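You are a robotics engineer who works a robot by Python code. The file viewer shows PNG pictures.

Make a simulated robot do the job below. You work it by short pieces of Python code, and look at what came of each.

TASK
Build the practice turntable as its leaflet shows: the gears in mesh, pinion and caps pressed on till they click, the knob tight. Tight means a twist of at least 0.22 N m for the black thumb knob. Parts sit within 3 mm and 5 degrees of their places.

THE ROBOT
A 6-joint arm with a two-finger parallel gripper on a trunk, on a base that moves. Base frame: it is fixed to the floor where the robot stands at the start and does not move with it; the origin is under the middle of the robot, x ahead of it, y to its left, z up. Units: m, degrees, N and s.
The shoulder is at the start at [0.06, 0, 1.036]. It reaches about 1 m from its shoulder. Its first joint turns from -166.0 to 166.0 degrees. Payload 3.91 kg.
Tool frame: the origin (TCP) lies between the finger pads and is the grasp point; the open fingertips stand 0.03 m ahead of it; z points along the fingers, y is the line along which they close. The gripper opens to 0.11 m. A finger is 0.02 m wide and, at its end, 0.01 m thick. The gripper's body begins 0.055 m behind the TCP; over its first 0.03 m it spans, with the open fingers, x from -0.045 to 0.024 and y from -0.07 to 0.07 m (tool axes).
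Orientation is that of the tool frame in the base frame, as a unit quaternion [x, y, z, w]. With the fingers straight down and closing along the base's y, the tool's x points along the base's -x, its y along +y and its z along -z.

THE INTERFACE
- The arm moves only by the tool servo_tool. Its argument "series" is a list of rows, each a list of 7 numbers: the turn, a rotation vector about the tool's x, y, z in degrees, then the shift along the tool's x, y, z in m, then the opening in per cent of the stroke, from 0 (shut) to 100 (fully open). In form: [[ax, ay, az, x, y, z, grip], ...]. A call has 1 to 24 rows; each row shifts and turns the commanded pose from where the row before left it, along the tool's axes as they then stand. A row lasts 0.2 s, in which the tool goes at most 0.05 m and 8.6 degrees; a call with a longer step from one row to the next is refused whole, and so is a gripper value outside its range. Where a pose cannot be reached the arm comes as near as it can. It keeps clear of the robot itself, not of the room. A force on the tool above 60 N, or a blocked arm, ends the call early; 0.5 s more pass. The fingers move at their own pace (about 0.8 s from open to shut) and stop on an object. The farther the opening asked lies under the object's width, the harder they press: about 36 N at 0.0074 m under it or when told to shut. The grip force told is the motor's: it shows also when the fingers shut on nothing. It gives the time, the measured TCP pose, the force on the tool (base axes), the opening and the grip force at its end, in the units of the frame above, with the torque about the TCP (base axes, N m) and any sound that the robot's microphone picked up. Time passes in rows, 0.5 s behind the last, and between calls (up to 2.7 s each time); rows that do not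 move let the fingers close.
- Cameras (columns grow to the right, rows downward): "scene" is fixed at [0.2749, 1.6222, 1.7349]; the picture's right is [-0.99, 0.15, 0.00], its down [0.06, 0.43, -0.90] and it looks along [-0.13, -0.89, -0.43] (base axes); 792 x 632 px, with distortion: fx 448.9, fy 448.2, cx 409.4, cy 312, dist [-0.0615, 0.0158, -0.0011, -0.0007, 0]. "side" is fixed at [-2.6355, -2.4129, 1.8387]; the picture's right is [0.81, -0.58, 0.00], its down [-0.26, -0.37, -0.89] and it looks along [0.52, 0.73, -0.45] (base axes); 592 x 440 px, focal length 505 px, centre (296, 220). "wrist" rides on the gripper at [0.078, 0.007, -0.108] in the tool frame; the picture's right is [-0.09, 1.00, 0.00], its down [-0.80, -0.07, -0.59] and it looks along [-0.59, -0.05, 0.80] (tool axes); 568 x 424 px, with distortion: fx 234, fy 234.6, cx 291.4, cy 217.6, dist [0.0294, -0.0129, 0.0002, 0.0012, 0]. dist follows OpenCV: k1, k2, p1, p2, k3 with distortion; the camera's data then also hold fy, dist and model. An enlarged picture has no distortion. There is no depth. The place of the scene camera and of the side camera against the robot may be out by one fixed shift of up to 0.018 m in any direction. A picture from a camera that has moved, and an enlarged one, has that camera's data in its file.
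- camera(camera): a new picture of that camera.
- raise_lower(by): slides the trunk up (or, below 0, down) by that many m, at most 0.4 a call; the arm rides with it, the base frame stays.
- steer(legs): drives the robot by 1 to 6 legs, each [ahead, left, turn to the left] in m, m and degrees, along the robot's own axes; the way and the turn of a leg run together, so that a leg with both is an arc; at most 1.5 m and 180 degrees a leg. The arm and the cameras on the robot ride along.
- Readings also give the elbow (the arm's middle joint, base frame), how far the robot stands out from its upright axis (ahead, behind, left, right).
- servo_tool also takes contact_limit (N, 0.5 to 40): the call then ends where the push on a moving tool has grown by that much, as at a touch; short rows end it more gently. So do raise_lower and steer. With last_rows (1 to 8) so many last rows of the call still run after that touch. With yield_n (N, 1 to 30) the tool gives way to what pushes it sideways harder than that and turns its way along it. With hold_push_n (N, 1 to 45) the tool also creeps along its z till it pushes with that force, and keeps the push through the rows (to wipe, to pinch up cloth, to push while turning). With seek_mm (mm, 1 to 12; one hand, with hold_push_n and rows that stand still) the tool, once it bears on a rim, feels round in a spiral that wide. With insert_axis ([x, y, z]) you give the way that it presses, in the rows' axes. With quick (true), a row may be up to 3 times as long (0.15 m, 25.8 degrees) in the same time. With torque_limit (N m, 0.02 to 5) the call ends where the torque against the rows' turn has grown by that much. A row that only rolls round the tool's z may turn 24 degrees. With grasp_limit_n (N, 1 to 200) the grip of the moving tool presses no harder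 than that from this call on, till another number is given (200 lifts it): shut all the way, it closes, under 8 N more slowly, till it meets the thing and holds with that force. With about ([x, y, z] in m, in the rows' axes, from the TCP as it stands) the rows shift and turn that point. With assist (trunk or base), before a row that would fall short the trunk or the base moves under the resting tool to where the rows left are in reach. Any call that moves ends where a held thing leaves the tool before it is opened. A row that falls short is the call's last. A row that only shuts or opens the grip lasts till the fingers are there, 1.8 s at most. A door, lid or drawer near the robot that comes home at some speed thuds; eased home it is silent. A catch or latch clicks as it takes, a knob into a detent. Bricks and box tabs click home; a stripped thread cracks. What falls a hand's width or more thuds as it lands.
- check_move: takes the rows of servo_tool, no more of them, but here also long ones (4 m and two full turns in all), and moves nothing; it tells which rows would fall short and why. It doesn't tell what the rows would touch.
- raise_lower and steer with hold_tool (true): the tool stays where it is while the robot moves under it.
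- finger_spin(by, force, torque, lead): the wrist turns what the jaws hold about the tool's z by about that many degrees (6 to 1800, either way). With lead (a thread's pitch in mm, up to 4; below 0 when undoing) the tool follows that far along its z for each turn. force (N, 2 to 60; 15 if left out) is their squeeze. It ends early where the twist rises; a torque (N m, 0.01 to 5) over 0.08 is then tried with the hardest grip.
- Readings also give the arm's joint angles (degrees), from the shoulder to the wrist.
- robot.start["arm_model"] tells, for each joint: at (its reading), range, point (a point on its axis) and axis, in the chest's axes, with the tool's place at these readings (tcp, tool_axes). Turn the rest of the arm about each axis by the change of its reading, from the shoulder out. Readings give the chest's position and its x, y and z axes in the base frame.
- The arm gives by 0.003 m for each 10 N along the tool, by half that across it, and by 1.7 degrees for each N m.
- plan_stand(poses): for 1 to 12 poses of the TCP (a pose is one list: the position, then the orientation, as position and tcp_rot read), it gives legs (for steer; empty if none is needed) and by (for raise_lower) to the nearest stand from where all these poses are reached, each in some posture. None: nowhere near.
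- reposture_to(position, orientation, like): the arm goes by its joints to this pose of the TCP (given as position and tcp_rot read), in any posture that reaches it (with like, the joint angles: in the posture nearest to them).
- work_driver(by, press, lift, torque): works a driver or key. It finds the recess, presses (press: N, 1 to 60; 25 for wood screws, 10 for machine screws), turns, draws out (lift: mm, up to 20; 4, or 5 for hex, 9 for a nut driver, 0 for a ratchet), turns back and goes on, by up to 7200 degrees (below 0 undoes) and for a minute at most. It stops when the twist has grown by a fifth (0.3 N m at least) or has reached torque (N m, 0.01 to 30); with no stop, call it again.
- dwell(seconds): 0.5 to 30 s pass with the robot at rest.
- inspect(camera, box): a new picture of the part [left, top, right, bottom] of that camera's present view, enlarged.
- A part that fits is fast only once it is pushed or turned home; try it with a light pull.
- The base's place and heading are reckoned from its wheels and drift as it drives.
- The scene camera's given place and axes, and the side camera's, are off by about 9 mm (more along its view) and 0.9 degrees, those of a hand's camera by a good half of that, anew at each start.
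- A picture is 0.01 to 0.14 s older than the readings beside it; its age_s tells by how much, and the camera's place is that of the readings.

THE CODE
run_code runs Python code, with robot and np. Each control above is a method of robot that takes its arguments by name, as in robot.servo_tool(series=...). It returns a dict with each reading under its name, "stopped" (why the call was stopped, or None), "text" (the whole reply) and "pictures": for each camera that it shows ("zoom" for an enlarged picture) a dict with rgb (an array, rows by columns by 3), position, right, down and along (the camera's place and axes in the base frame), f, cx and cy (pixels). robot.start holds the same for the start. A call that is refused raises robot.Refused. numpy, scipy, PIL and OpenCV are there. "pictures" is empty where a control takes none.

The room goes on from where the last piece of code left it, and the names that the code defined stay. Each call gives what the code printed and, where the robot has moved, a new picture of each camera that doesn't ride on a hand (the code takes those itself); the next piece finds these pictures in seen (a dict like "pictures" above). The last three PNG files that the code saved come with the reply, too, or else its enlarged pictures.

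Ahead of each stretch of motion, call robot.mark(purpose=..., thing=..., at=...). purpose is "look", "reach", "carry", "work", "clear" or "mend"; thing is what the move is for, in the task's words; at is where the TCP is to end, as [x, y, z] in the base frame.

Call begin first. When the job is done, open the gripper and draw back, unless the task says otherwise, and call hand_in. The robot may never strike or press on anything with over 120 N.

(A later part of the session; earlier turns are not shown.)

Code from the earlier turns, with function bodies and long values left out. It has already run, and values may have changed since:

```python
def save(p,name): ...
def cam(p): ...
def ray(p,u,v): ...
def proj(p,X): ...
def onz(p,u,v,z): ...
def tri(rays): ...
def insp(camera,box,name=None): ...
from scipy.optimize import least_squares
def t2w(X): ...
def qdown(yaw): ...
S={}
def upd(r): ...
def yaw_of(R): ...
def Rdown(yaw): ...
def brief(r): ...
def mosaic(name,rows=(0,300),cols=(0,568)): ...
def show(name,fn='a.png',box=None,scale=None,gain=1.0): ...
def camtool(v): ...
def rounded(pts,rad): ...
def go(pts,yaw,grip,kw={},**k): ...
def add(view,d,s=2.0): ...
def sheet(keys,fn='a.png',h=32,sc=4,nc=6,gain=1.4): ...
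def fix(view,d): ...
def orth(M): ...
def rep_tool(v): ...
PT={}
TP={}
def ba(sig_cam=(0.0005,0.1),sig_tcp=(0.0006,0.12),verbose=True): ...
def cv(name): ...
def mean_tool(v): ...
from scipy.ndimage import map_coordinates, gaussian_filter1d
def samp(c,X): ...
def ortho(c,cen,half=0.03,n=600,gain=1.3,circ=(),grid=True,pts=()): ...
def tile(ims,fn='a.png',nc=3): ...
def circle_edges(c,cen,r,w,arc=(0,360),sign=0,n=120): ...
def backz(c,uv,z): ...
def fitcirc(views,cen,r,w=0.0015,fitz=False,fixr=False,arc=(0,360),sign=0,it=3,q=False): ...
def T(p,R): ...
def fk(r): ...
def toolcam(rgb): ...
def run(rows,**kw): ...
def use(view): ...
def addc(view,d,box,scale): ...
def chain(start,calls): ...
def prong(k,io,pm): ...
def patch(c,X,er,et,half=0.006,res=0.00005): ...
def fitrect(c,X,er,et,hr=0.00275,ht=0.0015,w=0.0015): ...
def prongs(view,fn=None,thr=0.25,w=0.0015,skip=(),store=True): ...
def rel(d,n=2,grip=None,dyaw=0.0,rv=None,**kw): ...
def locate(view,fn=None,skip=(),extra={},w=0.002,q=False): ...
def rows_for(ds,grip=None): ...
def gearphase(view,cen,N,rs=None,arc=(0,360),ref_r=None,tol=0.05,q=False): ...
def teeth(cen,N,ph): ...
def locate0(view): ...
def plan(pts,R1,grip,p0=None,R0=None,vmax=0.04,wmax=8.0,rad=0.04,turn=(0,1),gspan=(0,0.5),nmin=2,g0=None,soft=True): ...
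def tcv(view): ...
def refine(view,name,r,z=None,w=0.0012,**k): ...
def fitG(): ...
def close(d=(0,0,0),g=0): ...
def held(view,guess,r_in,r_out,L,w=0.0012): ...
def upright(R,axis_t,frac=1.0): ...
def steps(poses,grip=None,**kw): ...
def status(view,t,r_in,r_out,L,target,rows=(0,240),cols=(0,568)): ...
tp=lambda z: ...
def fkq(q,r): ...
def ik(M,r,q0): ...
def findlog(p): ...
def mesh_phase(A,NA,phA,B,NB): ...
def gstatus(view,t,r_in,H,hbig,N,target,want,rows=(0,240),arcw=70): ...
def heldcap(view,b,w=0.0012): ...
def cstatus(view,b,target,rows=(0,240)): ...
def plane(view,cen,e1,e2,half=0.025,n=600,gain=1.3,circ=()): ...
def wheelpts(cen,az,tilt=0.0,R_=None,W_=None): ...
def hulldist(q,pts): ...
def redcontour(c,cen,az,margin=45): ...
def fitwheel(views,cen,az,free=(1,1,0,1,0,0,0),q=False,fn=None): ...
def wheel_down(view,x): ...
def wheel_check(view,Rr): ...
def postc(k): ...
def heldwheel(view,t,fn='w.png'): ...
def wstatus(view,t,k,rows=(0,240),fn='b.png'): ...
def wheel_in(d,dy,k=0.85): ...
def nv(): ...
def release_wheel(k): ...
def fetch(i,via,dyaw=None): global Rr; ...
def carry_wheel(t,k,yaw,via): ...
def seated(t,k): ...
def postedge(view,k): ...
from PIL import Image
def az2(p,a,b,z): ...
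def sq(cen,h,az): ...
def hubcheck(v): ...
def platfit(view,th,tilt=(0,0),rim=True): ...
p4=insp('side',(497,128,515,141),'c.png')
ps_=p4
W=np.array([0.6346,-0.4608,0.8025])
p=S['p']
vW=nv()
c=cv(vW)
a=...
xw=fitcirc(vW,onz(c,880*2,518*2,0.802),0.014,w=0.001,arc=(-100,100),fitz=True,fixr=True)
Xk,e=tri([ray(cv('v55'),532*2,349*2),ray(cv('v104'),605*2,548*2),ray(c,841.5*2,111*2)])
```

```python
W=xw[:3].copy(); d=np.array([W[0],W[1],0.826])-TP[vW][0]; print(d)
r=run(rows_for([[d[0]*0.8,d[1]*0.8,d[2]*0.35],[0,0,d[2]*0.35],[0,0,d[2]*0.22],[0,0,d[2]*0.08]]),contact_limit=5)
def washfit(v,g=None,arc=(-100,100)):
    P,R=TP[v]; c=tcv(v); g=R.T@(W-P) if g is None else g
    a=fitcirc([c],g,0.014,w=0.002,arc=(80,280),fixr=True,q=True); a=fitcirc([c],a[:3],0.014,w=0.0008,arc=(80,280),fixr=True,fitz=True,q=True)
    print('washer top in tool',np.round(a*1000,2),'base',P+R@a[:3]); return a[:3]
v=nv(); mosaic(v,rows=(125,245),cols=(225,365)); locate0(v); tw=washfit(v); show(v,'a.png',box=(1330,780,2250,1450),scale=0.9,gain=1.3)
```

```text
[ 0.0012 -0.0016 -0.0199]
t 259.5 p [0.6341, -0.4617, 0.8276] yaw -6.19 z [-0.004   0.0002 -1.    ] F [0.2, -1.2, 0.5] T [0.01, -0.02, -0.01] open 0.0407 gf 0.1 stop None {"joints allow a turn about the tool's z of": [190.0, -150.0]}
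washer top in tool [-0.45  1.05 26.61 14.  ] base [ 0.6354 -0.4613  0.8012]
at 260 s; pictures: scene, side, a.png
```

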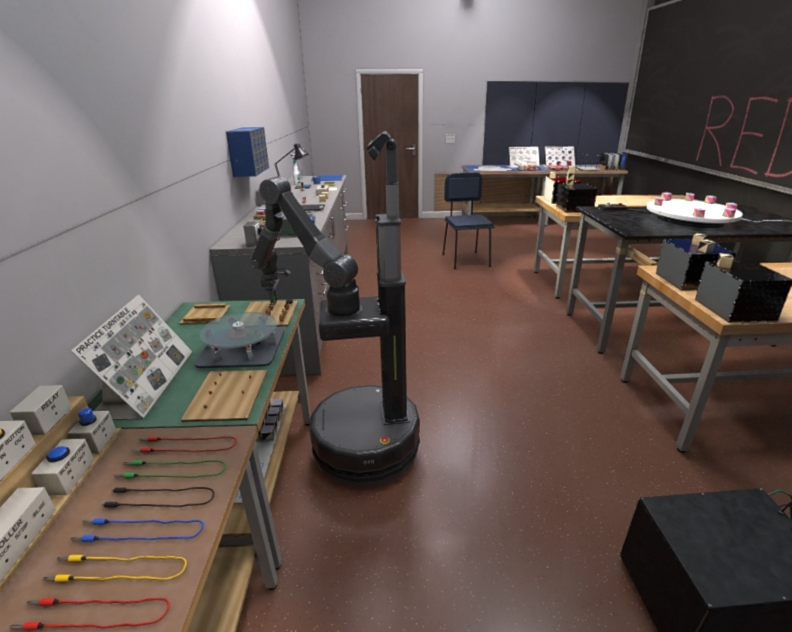

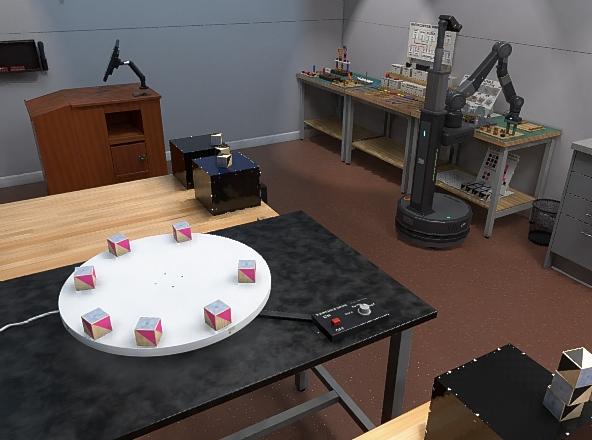

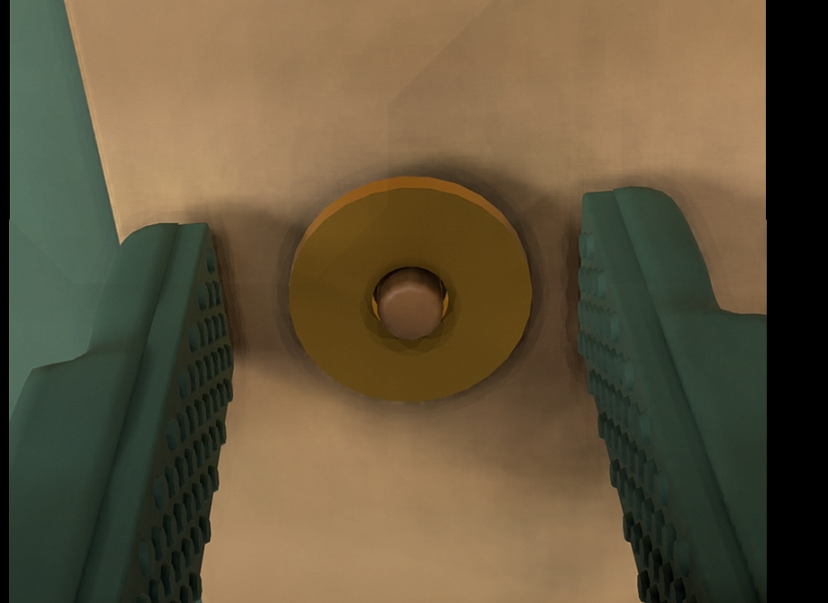

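```python
r=close((-0.0003,0.0009,0.0018)); print(r['opening'])
v=nv(); mosaic(v,rows=(125,245),cols=(225,365)); locate0(v); tw=washfit(v,np.array([0,0,0.025])); show(v,'a.png',box=(1330,780,2250,1450),scale=0.9,gain=1.3)
```

```text
t 260.5 p [0.635, -0.4615, 0.8254] yaw -6.19 z [-0.004   0.0002 -1.    ] F [-0.7, 0.1, 0.4] T [0.02, 0.0, 0.01] open 0.0268 gf 35.5 stop None {"joints allow a turn about the tool's z of": [190.0, -150.0]}
0.0268
washer top in tool [-1.05 -0.09 25.35 14.  ] base [ 0.636  -0.4625  0.8007]
at 261 s; pictures: scene, side, a.png
```

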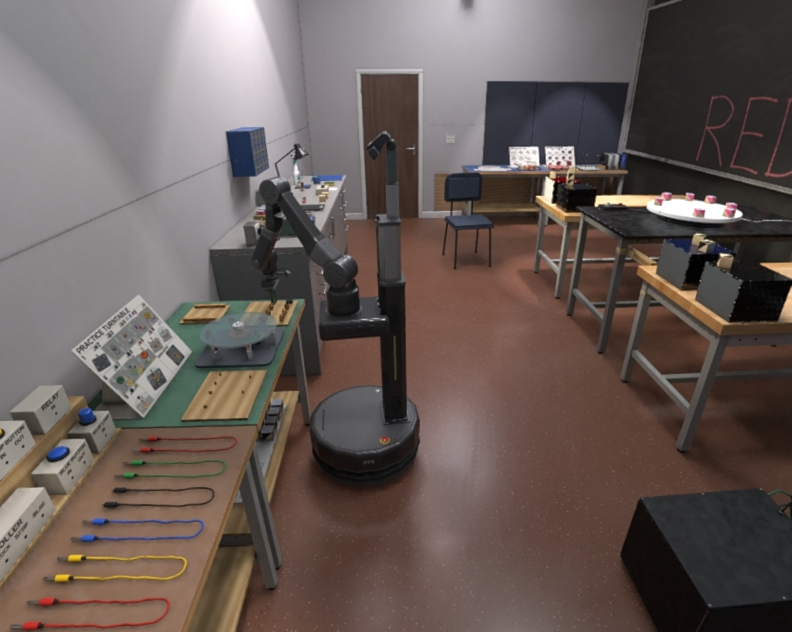

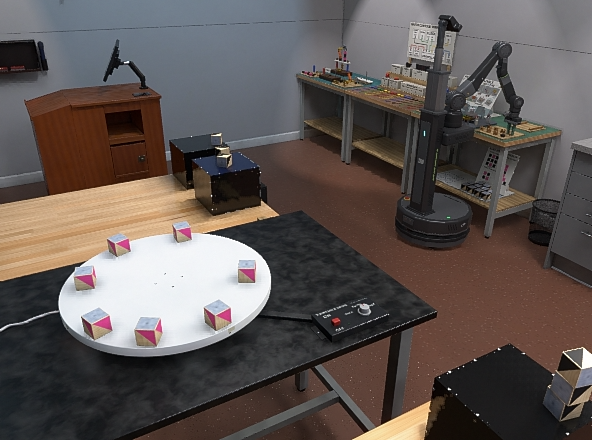

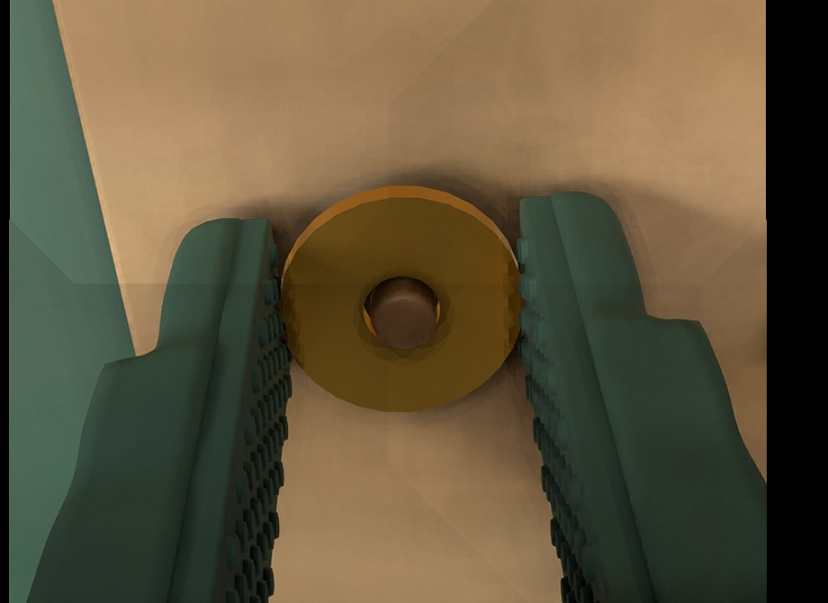

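```python
p=S['p']; Cp=np.array([0.7218,-0.0584]); R1=Rdown(-5.9); tg=Cp-(R1@np.array([tw[0],tw[1],0]))[:2]
robot.mark(purpose='carry',thing='washer',at=[tg[0],tg[1],0.923])
r=go([[p[0],p[1],0.875],[0.668,-0.31,0.955],[tg[0],tg[1],0.958],[tg[0],tg[1],0.944]],-5.9,0,rad=0.03,turn=(0.15,0.85))
vX=nv(); mosaic(vX,rows=(0,300)); locate(vX,'b.png'); show(vX,'a.png',gain=1.3); tw2=washfit(vX,tw)
```

```text
t 264.7 p [0.7184, -0.0588, 0.9423] yaw -5.84 z [-0.0002 -0.004  -1.    ] F [-1.0, -0.3, -0.1] T [-0.01, 0.01, -0.01] open 0.0268 gf 36.6 stop None {"joints allow a turn about the tool's z of": [140.0, -200.0]}
 rows 16 miss mm [-2.4 -0.6 -1.7]
v120 n 9 corr [ 1.11  0.82  0.26 -0.   -0.01 -0.01] res px med 0.31 max 1.06 P [ 0.7191 -0.0579  0.9431] yaw -5.77 z [ 0.     -0.0043 -1.    ]
washer top in tool [-1.23 -0.09 25.52 14.  ] base [ 0.7203 -0.0583  0.9176]
at 265 s; pictures: scene, side, b.png, a.png
```

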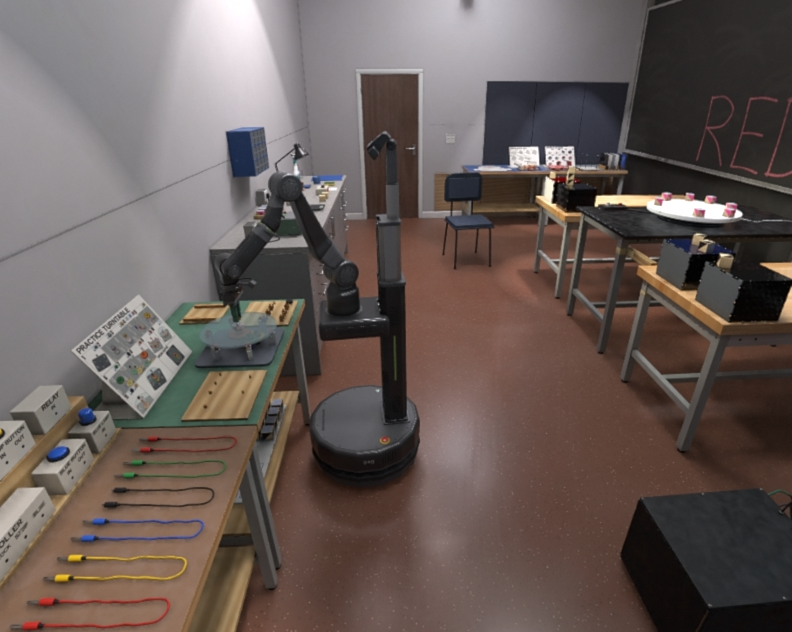

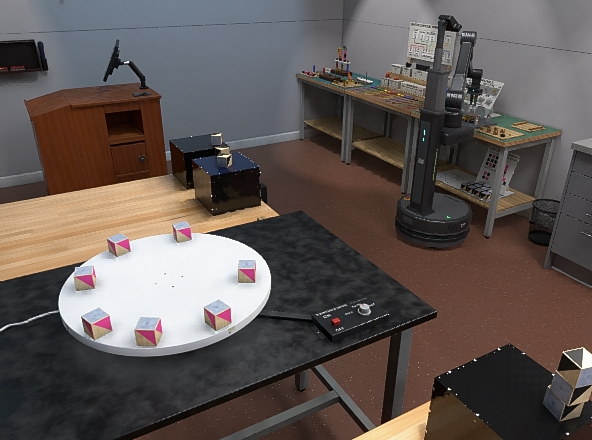

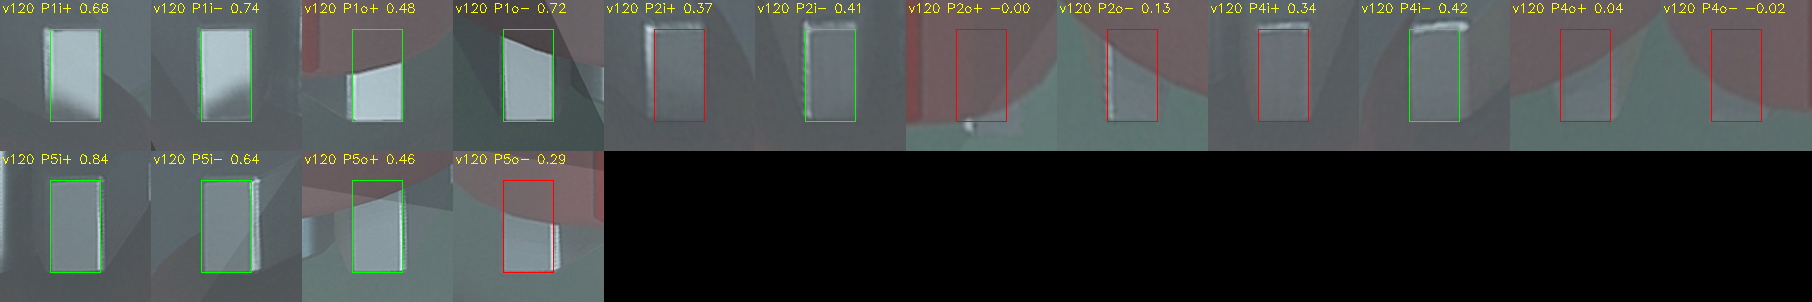

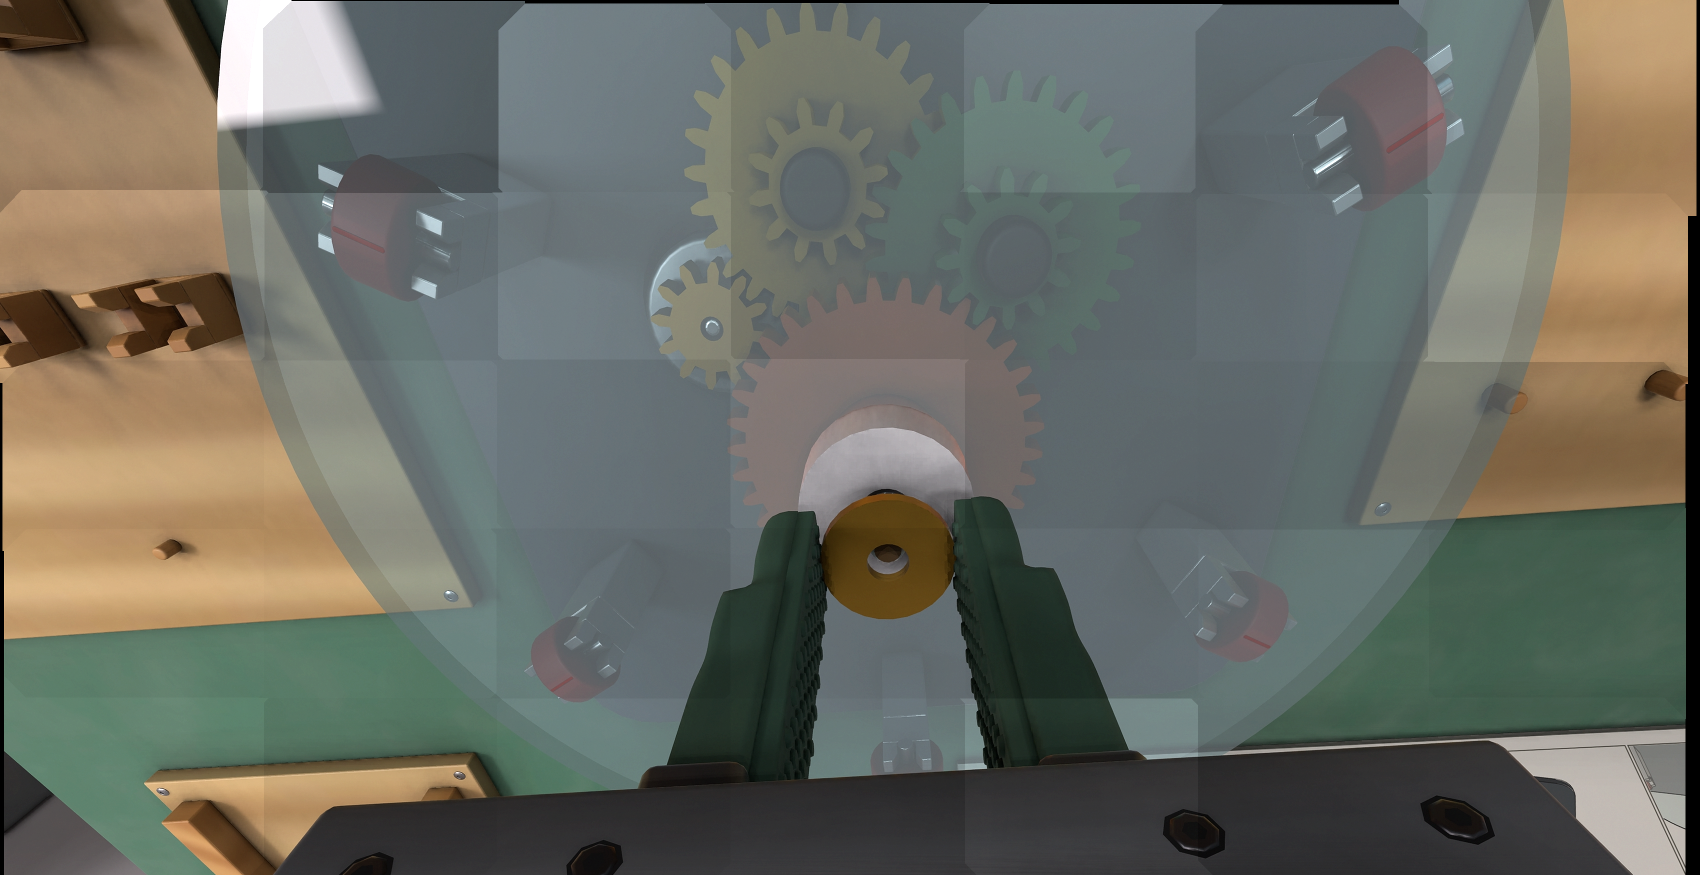

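```python
P,R=TP[vX]; X=P+R@tw2; d=Cp-X[:2]; h=P[2]-0.9232; print(d,h)
ds=[[d[0]*0.95,d[1]*0.95,-0.0015],[0,0,-0.0015],[0,0,-0.002],[0,0,-0.002]]; left=h-0.007; ds+=[[0,0,-left/4]]*4
r=run(rows_for(ds),contact_limit=3)
v=nv(); mosaic(v,rows=(125,245),cols=(225,365)); locate0(v); washfit(v,tw2); show(v,'a.png',box=(1330,780,2250,1450),scale=0.9,gain=1.3)
```

```text
[ 0.0015 -0.0001] 0.019885992029536115
t 266.6 p [0.72, -0.0576, 0.9222] yaw -5.84 z [ 0.0017 -0.0061 -1.    ] F [-0.3, 0.0, 0.1] T [-0.01, 0.01, -0.03] open 0.0268 gf 36.0 stop None {"joints allow a turn about the tool's z of": [140.0, -200.0]}
washer top in tool [-1.33 -0.1  25.66 14.  ] base [ 0.7216 -0.058   0.8975]
at 267 s; pictures: scene, side, a.png
```

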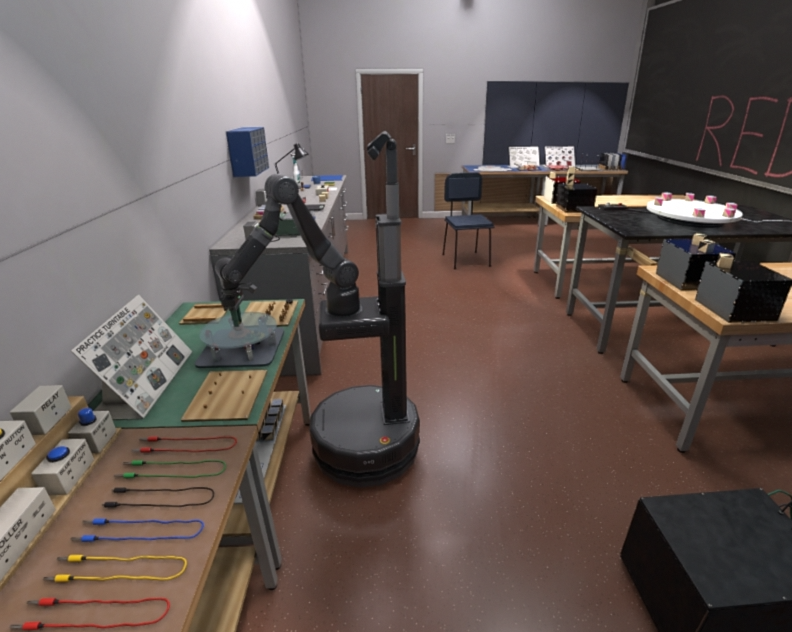

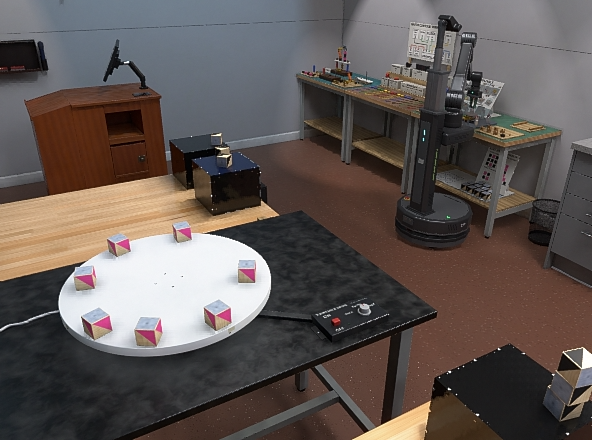

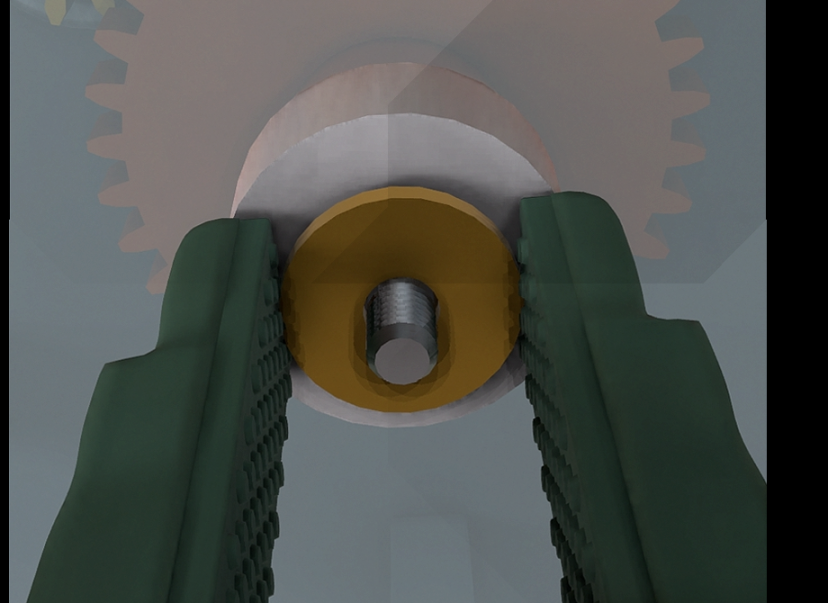

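```python
robot.mark(purpose='clear',thing='washer',at=[0.7214,-0.0584,0.96])
r=run([[0,0,0,0,0,0,44]])
vY=nv(); mosaic(vY,rows=(0,300)); locate(vY); washfit(vY,tw2+[0,0,0.002]); show(vY,'a.png',box=(1330,780,2250,1450),scale=1.0,gain=1.3)
xp=fitcirc(vY,[0.7217,-0.0584,0.9091],0.003,w=0.0008)
p1=insp('scene',(225,315,250,335),'c.png')
p2=insp('scene',(128,372,160,412),'d.png')
```

```text
t 267.4 p [0.7198, -0.0574, 0.9219] yaw -5.84 z [-0.0003 -0.006  -1.    ] F [-0.4, 0.6, 0.0] T [-0.03, 0.0, -0.01] open 0.0487 gf 0.1 stop None {'mean force': [0.43, -0.11, -0.04], "joints allow a turn about the tool's z of": [140.0, -200.0]}
v122 n 7 corr [ 0.62 -0.36  0.38  0.02  0.02 -0.01] res px med 0.18 max 1.18 P [ 0.7207 -0.0578  0.9232] yaw -5.77 z [ 0.0001 -0.0058 -1.    ]
washer top in tool [-1.22 -0.04 27.75 14.  ] base [ 0.7219 -0.0581  0.8955]
circle [ 0.7219 -0.0583  0.9091] r mm 2.98 med res 0.034 n 106
at 267 s; pictures: scene, side, a.png, c.png, d.png
```

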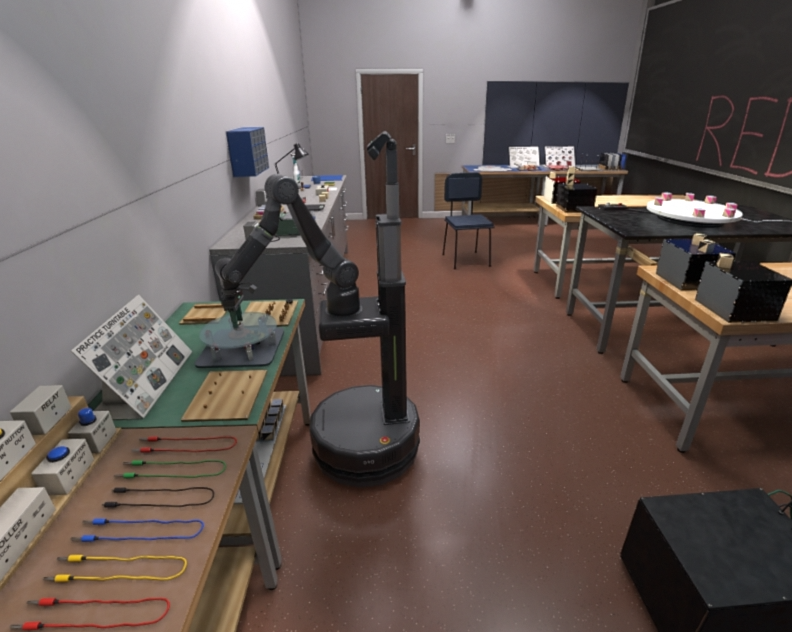

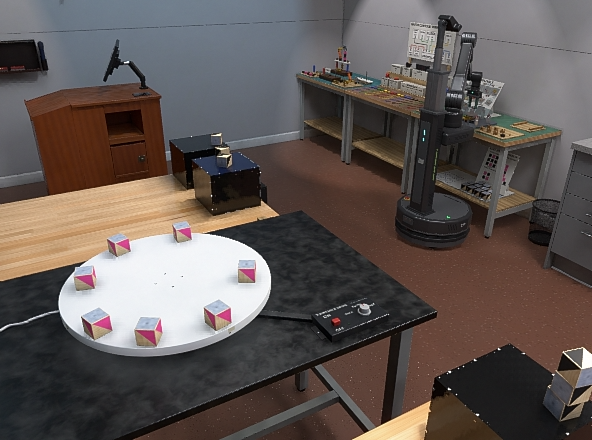

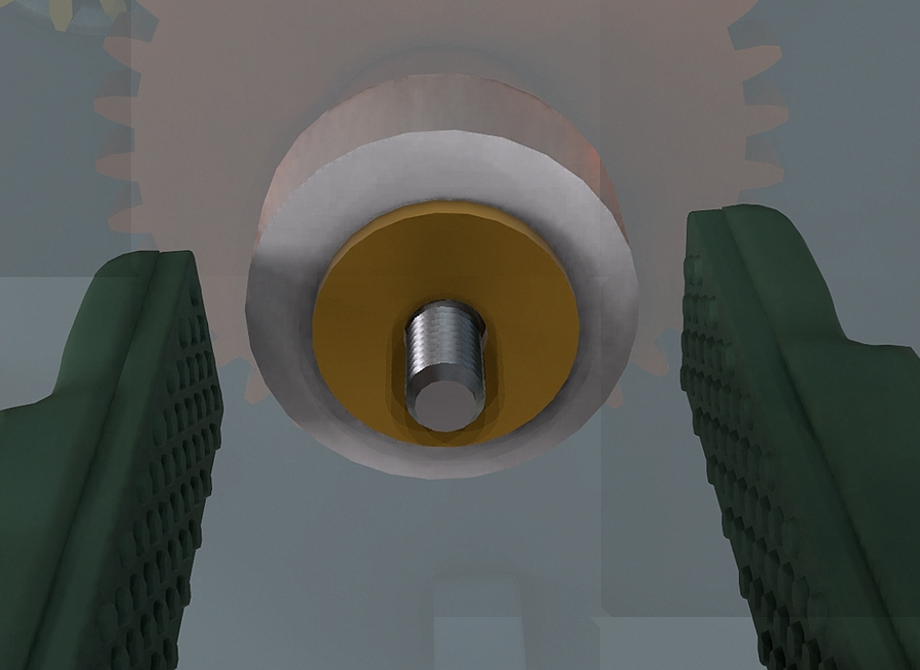

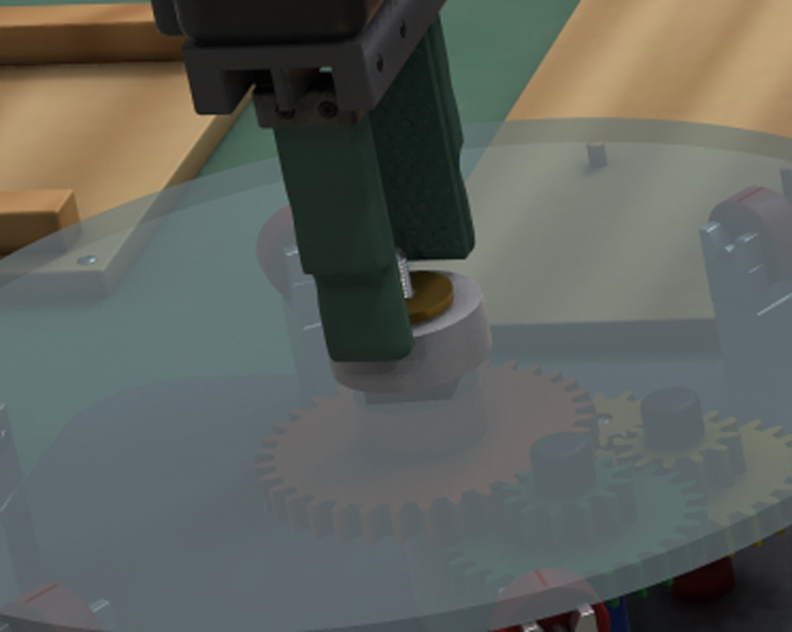

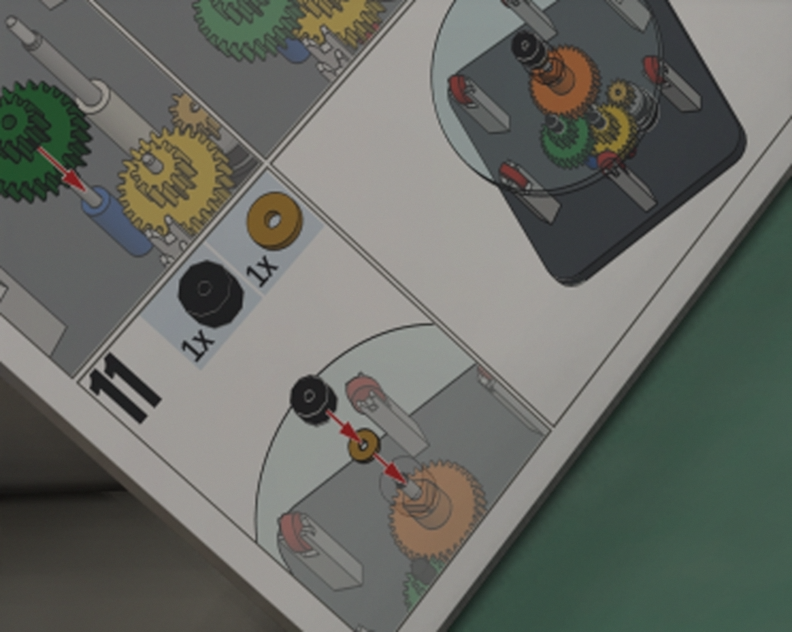

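```python
K=Xk.copy(); p=S['p']
robot.mark(purpose='reach',thing='black thumb knob',at=[K[0],K[1],0.827])
r=go([[p[0],p[1],0.965],[0.625,-0.295,0.945],[K[0],K[1],0.90],[K[0],K[1],0.853]],-5.9,44,rad=0.022,turn=(0.12,0.85),gspan=(0.3,0.9))
vN=nv(); mosaic(vN,rows=(100,245),cols=(200,380)); locate0(vN); show(vN,'a.png',box=(1200,620,2300,1450),scale=0.9,gain=1.6); print(vN)
p4=insp('side',(497,122,521,141),'c.png')
```

```text
t 271.7 p [0.5595, -0.4542, 0.8522] yaw -5.84 z [ 0.  0. -1.] F [0.8, 0.1, -0.9] T [0.02, -0.07, 0.01] open 0.0487 gf 0.0 stop None {"joints allow a turn about the tool's z of": [200.0, -140.0]}
 rows 16 miss mm [-0.2 -0.5 -0.8]
v123
at 272 s; pictures: scene, side, a.png, c.png
```

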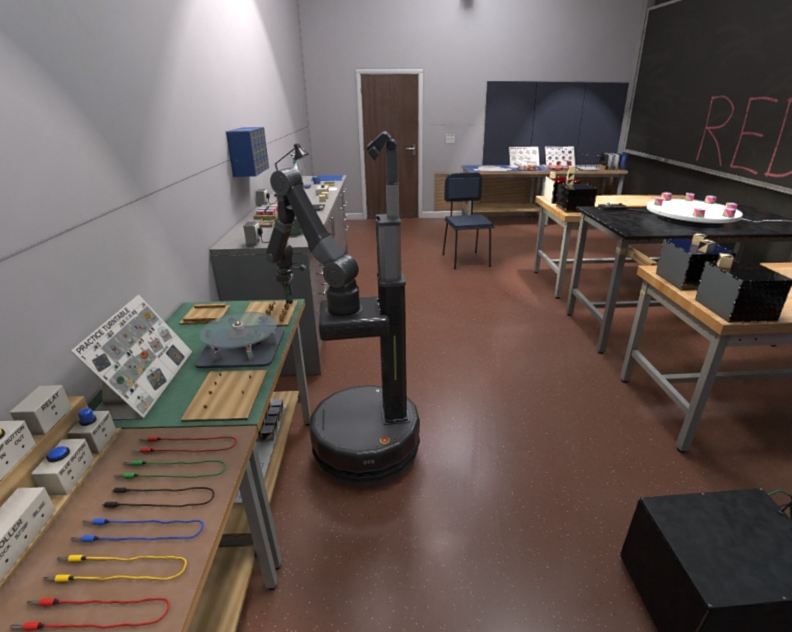

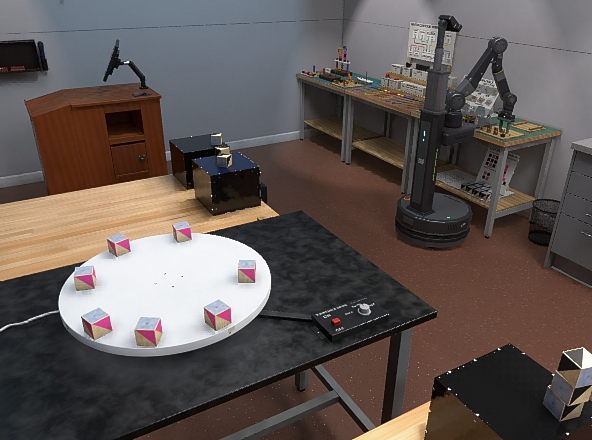

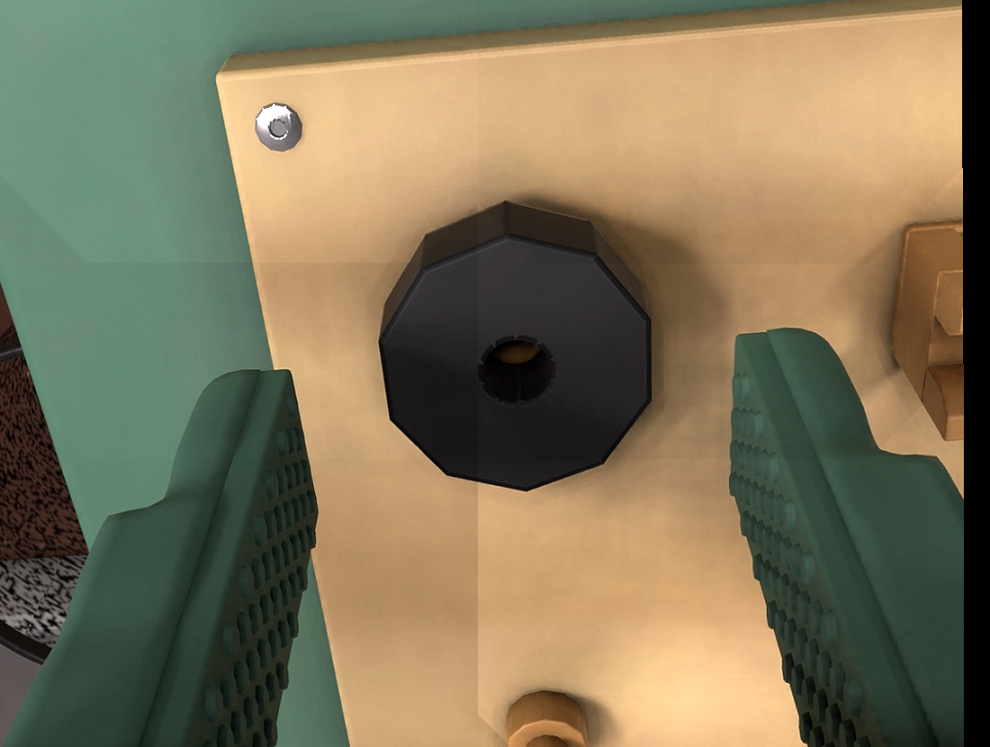

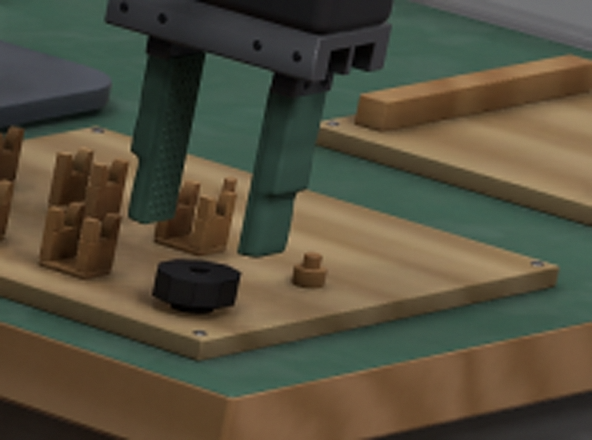

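```python
def decafit(c,cen,ph,Rk=0.018,free=(1,1,0,1,1),edges=range(10),w=0.0012,q=False):
    """ten-sided top face on a z plane of the camera's frame; ph: azimuth of a corner"""
    x=np.r_[np.array(cen)*1000,ph,Rk*1000]; free=np.array(free,bool)
    for ww in (w,w/2,0.0004):
        E=[];I_=[]
        for k in edges:
            a=np.radians(x[3]+36*k+18); n=np.array([np.cos(a),np.sin(a),0]); tt=np.array([-n[1],n[0],0]); ap=x[4]/1000*np.cos(np.radians(18))
            s=np.linspace(-0.0038,0.0038,12); rr=ap+np.linspace(-ww,ww,41)
            X=x[:3]/1000+s[:,None,None]*tt+rr[None,:,None]*n
            g=np.linalg.norm(gaussian_filter1d(samp(c,X),0.0001/(rr[1]-rr[0]),axis=1,order=1,mode='nearest'),axis=2)
            j=g[:,2:-2].argmax(1)+2; E.append(proj(c,X[np.arange(12),j])); I_+=[k]*12
        E=np.concatenate(E); I_=np.array(I_); x0=x.copy()
        def res(y):
            xx=x0.copy(); xx[free]+=y; Pp=backz(c,E,xx[2]/1000)[:,:2]*1000-xx[:2]; a=np.radians(xx[3]+36*I_+18)
            return Pp[:,0]*np.cos(a)+Pp[:,1]*np.sin(a)-xx[4]*np.cos(np.radians(18))
        s_=least_squares(res,np.zeros(free.sum()),loss='cauchy',f_scale=0.08); x[free]=x0[free]+s_.x
    if not q: print('deca',np.round(x,2),'res %.3f'%np.median(np.abs(s_.fun)))
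    return x
c=cv(vN); px=lambda u,v:(1200+u/0.9,620+v/0.9)
top=[(508,235),(596,254),(652,321),(652,398),(604,463),(527,491),(446,474),(390,419),(380,342),(423,270)]
for z in (0.807,0.808,0.809):
    Q=np.array([onz(c,*px(*a),z) for a in top]); m=Q.mean(0); print(z,m,np.linalg.norm(Q-m,axis=1).mean())
    decafit(c,m,-5.9,edges=(-3,-2,-1,0,1,2))
    decafit(cv(vW),m,-5.9,edges=(-3,-2,-1,0,1,2),w=0.002)
for a,b in (((508,235),(506,201)),((596,254),(591,220)),((423,270),(426,235))):
    A=onz(c,*px(*a),0.808); zs=np.linspace(0.79,0.805,151); e=[np.linalg.norm(onz(c,*px(*b),z)[:2]-A[:2]) for z in zs]; print('bottom z',zs[np.argmin(e)])
Image.fromarray(p4['rgb'][230:340,130:350]).resize((880,440),Image.BICUBIC).point(lambda v:min(255,v*2.5)).save('a.png')
```

```text
0.807 [ 0.5592 -0.4537  0.807 ] 0.017849168195872463
deca [ 559.28 -453.88  807.     -5.89   17.9 ] res 0.015
deca [ 559.73 -453.66  807.     -5.88   18.02] res 0.009
0.808 [ 0.5588 -0.4537  0.808 ] 0.017727397023257867
deca [ 558.79 -453.81  808.     -5.88   17.78] res 0.011
deca [ 559.75 -453.63  808.     -5.89   17.89] res 0.009
0.809 [ 0.5583 -0.4536  0.809 ] 0.01760562585064327
deca [ 558.3  -453.74  809.     -5.88   17.65] res 0.011
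deca [ 559.76 -453.6   809.     -5.86   17.76] res 0.009
bottom z 0.7963
bottom z 0.7967000000000001
bottom z 0.7965
at 272 s; pictures: a.png
```

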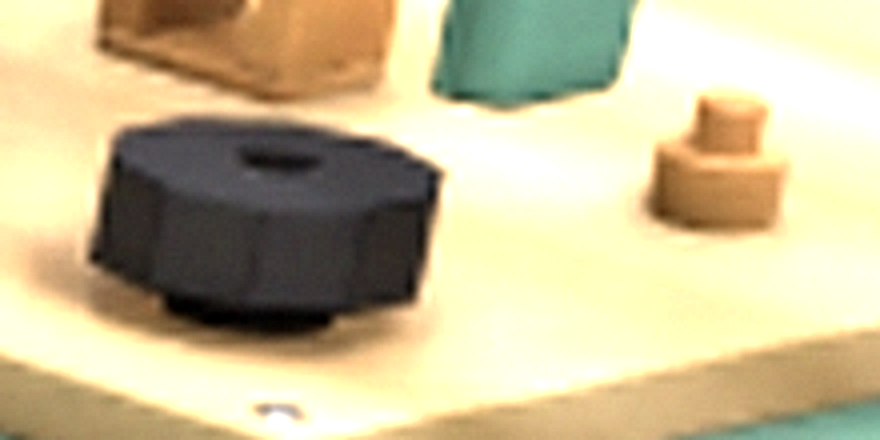

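```python
xk=decafit(cv(vN),[0.5595,-0.4539,0.8065],-5.9,edges=(-3,-2,-1,0,1,2)); K=xk[:3]/1000; RK=xk[4]/1000
d=np.array([K[0],K[1],0.8252])-TP[vN][0]; print(d)
r=run(rows_for([[d[0]*0.8,d[1]*0.8,d[2]*0.35],[0,0,d[2]*0.35],[0,0,d[2]*0.22],[0,0,d[2]*0.08]]),contact_limit=5)
def knobfit(v,g,ph=0,w=0.002,edges=(3,4,5,6)):
    P,R=TP[v]; c=tcv(v)
    x=decafit(c,g,ph,RK,free=(1,1,0,1,0),edges=edges,w=w,q=True); x=decafit(c,x[:3]/1000,x[3],RK,free=(1,1,1,1,0),edges=range(10),w=0.0006,q=True)
    print('knob top in tool',np.round(x,2),'base',P+R@x[:3]/1000); return x[:3]/1000,x[3]
v=nv(); mosaic(v,rows=(125,245),cols=(225,365)); locate0(v); tk,pk=knobfit(v,TP[v][1].T@(K-TP[v][0]),edges=(2,3,4,5,6,7)); show(v,'a.png',box=(1330,780,2250,1450),scale=0.9,gain=1.6)
```

```text
deca [ 559.53 -453.91  806.5    -5.84   17.96] res 0.012
[ 0.0004  0.0002 -0.0268]
t 273.4 p [0.5617, -0.4528, 0.8246] yaw -5.84 z [ 0.0001  0.002  -1.    ] F [-0.1, 0.1, -0.8] T [0.01, -0.01, -0.01] open 0.0487 gf 0.1 stop None {"joints allow a turn about the tool's z of": [200.0, -140.0]}
knob top in tool [ 0.6  -1.65 16.33  0.18 17.96] base [ 0.5603 -0.454   0.808 ]
at 273 s; pictures: scene, side, a.png
```

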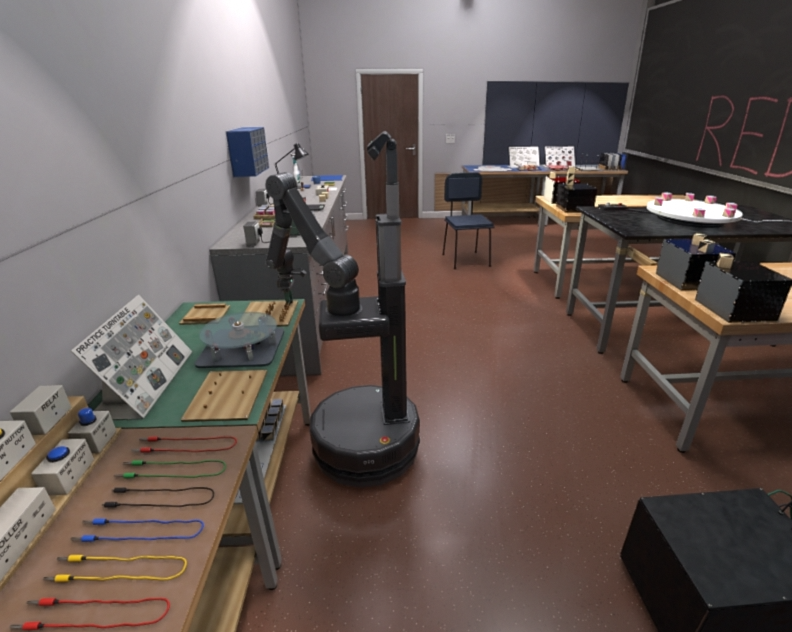

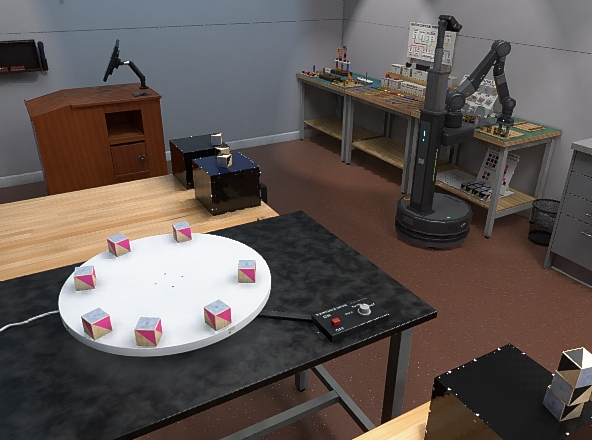

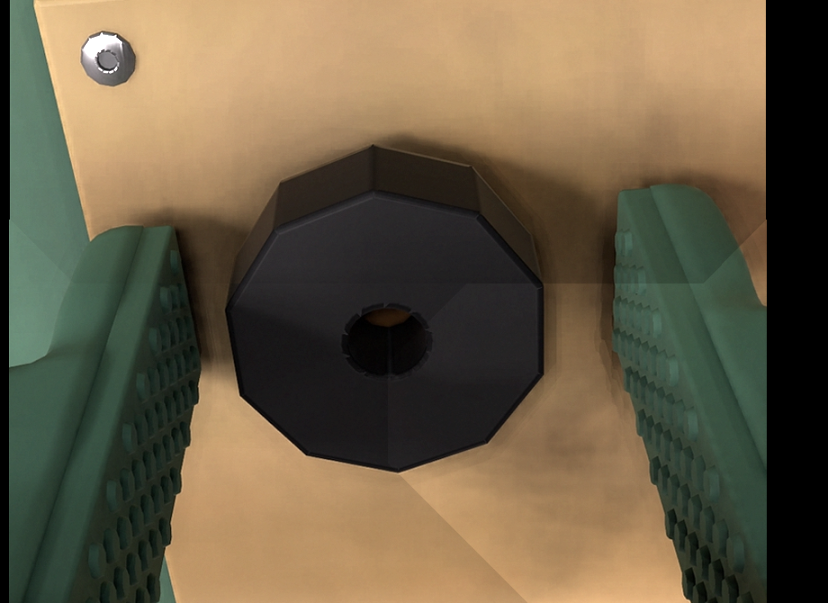

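```python
r=close((0.0004,-0.0014,-0.0005)); print(r['opening'])
v=nv(); mosaic(v,rows=(125,245),cols=(225,365)); locate0(v); tk,pk=knobfit(v,np.array([0,0,0.017]),edges=(2,3,4,5,6,7)); show(v,'a.png',box=(1330,780,2250,1450),scale=0.9,gain=1.6)
for z in (0.016,0.017,0.018): decafit(tcv(v),[tk[0],tk[1],z],pk,RK,free=(1,1,0,1,1),edges=(2,3,4,5,6,7),w=0.001)
```

```text
t 274.5 p [0.5594, -0.4548, 0.8241] yaw -5.73 z [-0.0018  0.0041 -1.    ] F [-1.7, 1.7, 0.3] T [0.05, 0.0, 0.0] open 0.0347 gf 36.2 stop None {"joints allow a turn about the tool's z of": [200.0, -140.0]}
0.0347
knob top in tool [-0.29  0.04 16.6   0.03 17.96] base [ 0.5594 -0.4551  0.8084]
deca [ 0.03  0.03 16.    0.02 17.82] res 0.022
deca [-0.6   0.02 17.   -0.02 17.96] res 0.029
deca [-1.23 -0.01 18.    0.02 18.1 ] res 0.020
at 275 s; pictures: scene, side, a.png
```

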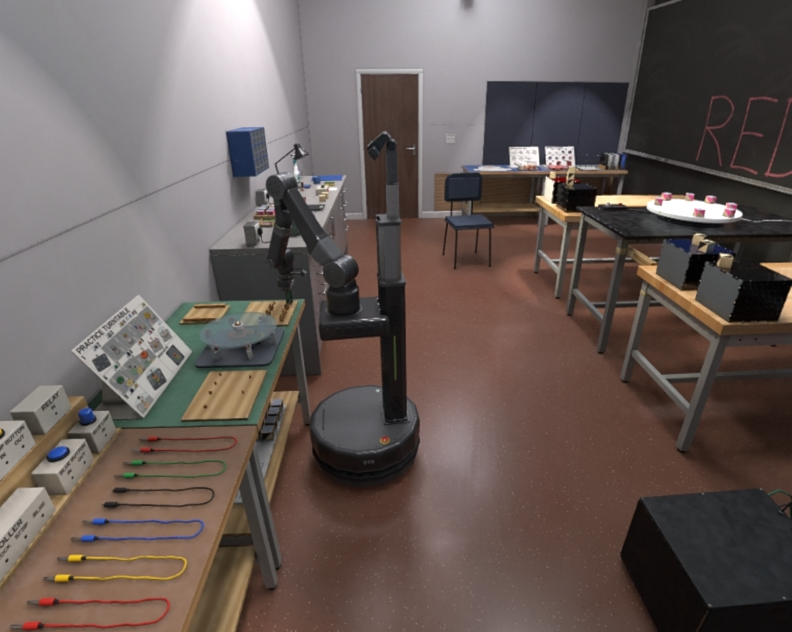

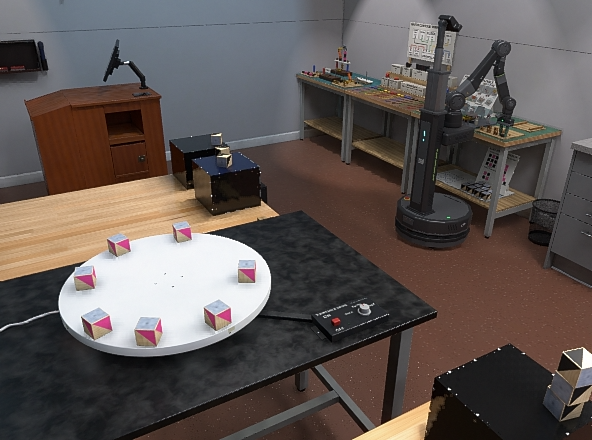

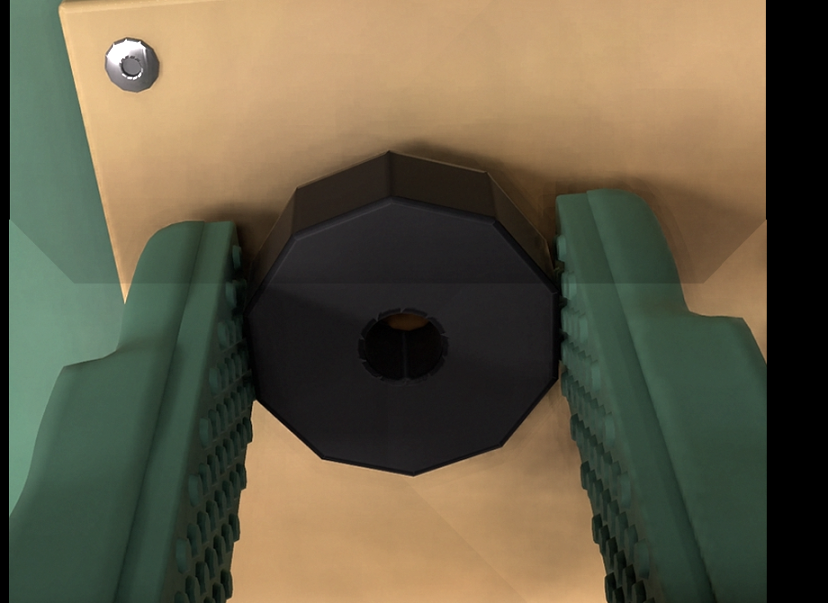

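```python
tk=np.array([-0.0005,0.0,0.0169]); p=S['p']; Cp=np.array([0.7218,-0.0583]); Y=138.1; R1=Rdown(Y); tg=Cp-(R1@np.array([tk[0],tk[1],0]))[:2]
pts=[[p[0],p[1],0.88],[0.622,-0.305,0.958],[tg[0],tg[1],0.962],[tg[0],tg[1],0.949]]
rows=plan(pts,R1,0,rad=0.03,turn=(0.1,0.93)); print(len(rows))
print(robot.check_move(series=rows[:24])['text'])
print(S['r']['joint angles'])
```

```text
24
every row is in reach
[32.7, 43.8, 0.0, 112.9, 0.4, 23.4, -27.6]
at 275 s; pictures: scene, side
```

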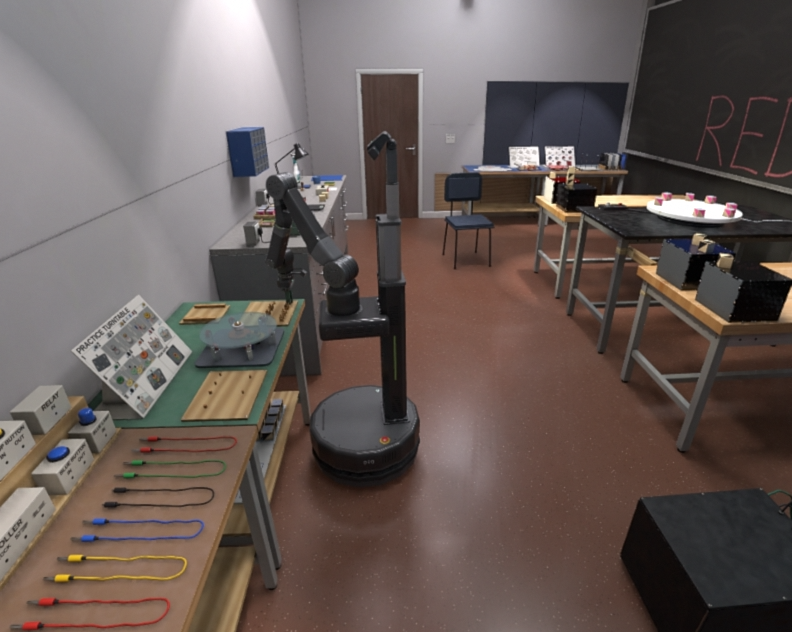

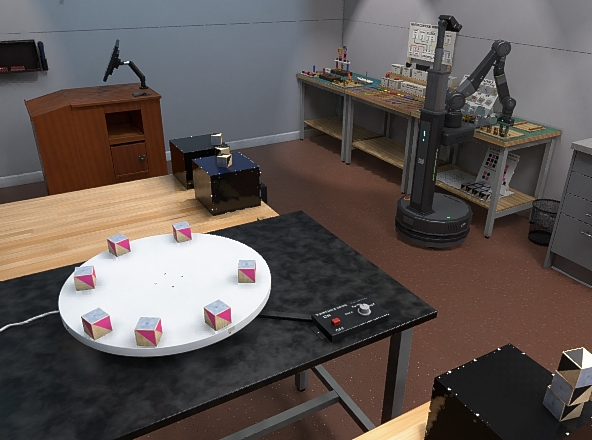

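```python
robot.mark(purpose='carry',thing='black thumb knob',at=[tg[0],tg[1],0.94])
r=run(rows)
vZ=nv(); mosaic(vZ,rows=(0,300)); locate(vZ,'b.png'); show(vZ,'a.png',gain=1.3); knobfit(vZ,tk,edges=(2,3,4,5,6,7),w=0.001); P,R=TP[vZ]
print('knob bottom',P+R@(tk+[0,0,0.0165]))
xh=fitcirc(vZ,[0.7214,-0.0585,0.8926],0.0209,w=0.0015,arc=(Y+180-45,Y+180+45),fixr=True)
```

```text
t 280.3 p [0.7231, -0.0557, 0.9479] yaw 137.91 z [-0.0033 -0.003  -1.    ] F [-1.0, 0.5, 0.1] T [-0.02, -0.01, -0.02] open 0.0347 gf 35.9 stop None {"joints allow a turn about the tool's z of": [280.0, -60.0]}
v126 n 7 corr [ 0.77 -0.14 -0.16  0.05 -0.01 -0.11] res px med 0.21 max 0.84 P [ 0.7238 -0.057   0.9483] yaw 137.84 z [-0.0023 -0.0021 -1.    ]
knob top in tool [-0.31  0.01 16.66  0.13 17.96] base [ 0.7235 -0.0569  0.9316]
knob bottom [ 0.7233 -0.0568  0.9149]
circle [ 0.7215 -0.0585  0.8926] r mm 20.90 med res 0.038 n 116
at 280 s; pictures: scene, side, b.png, a.png
```

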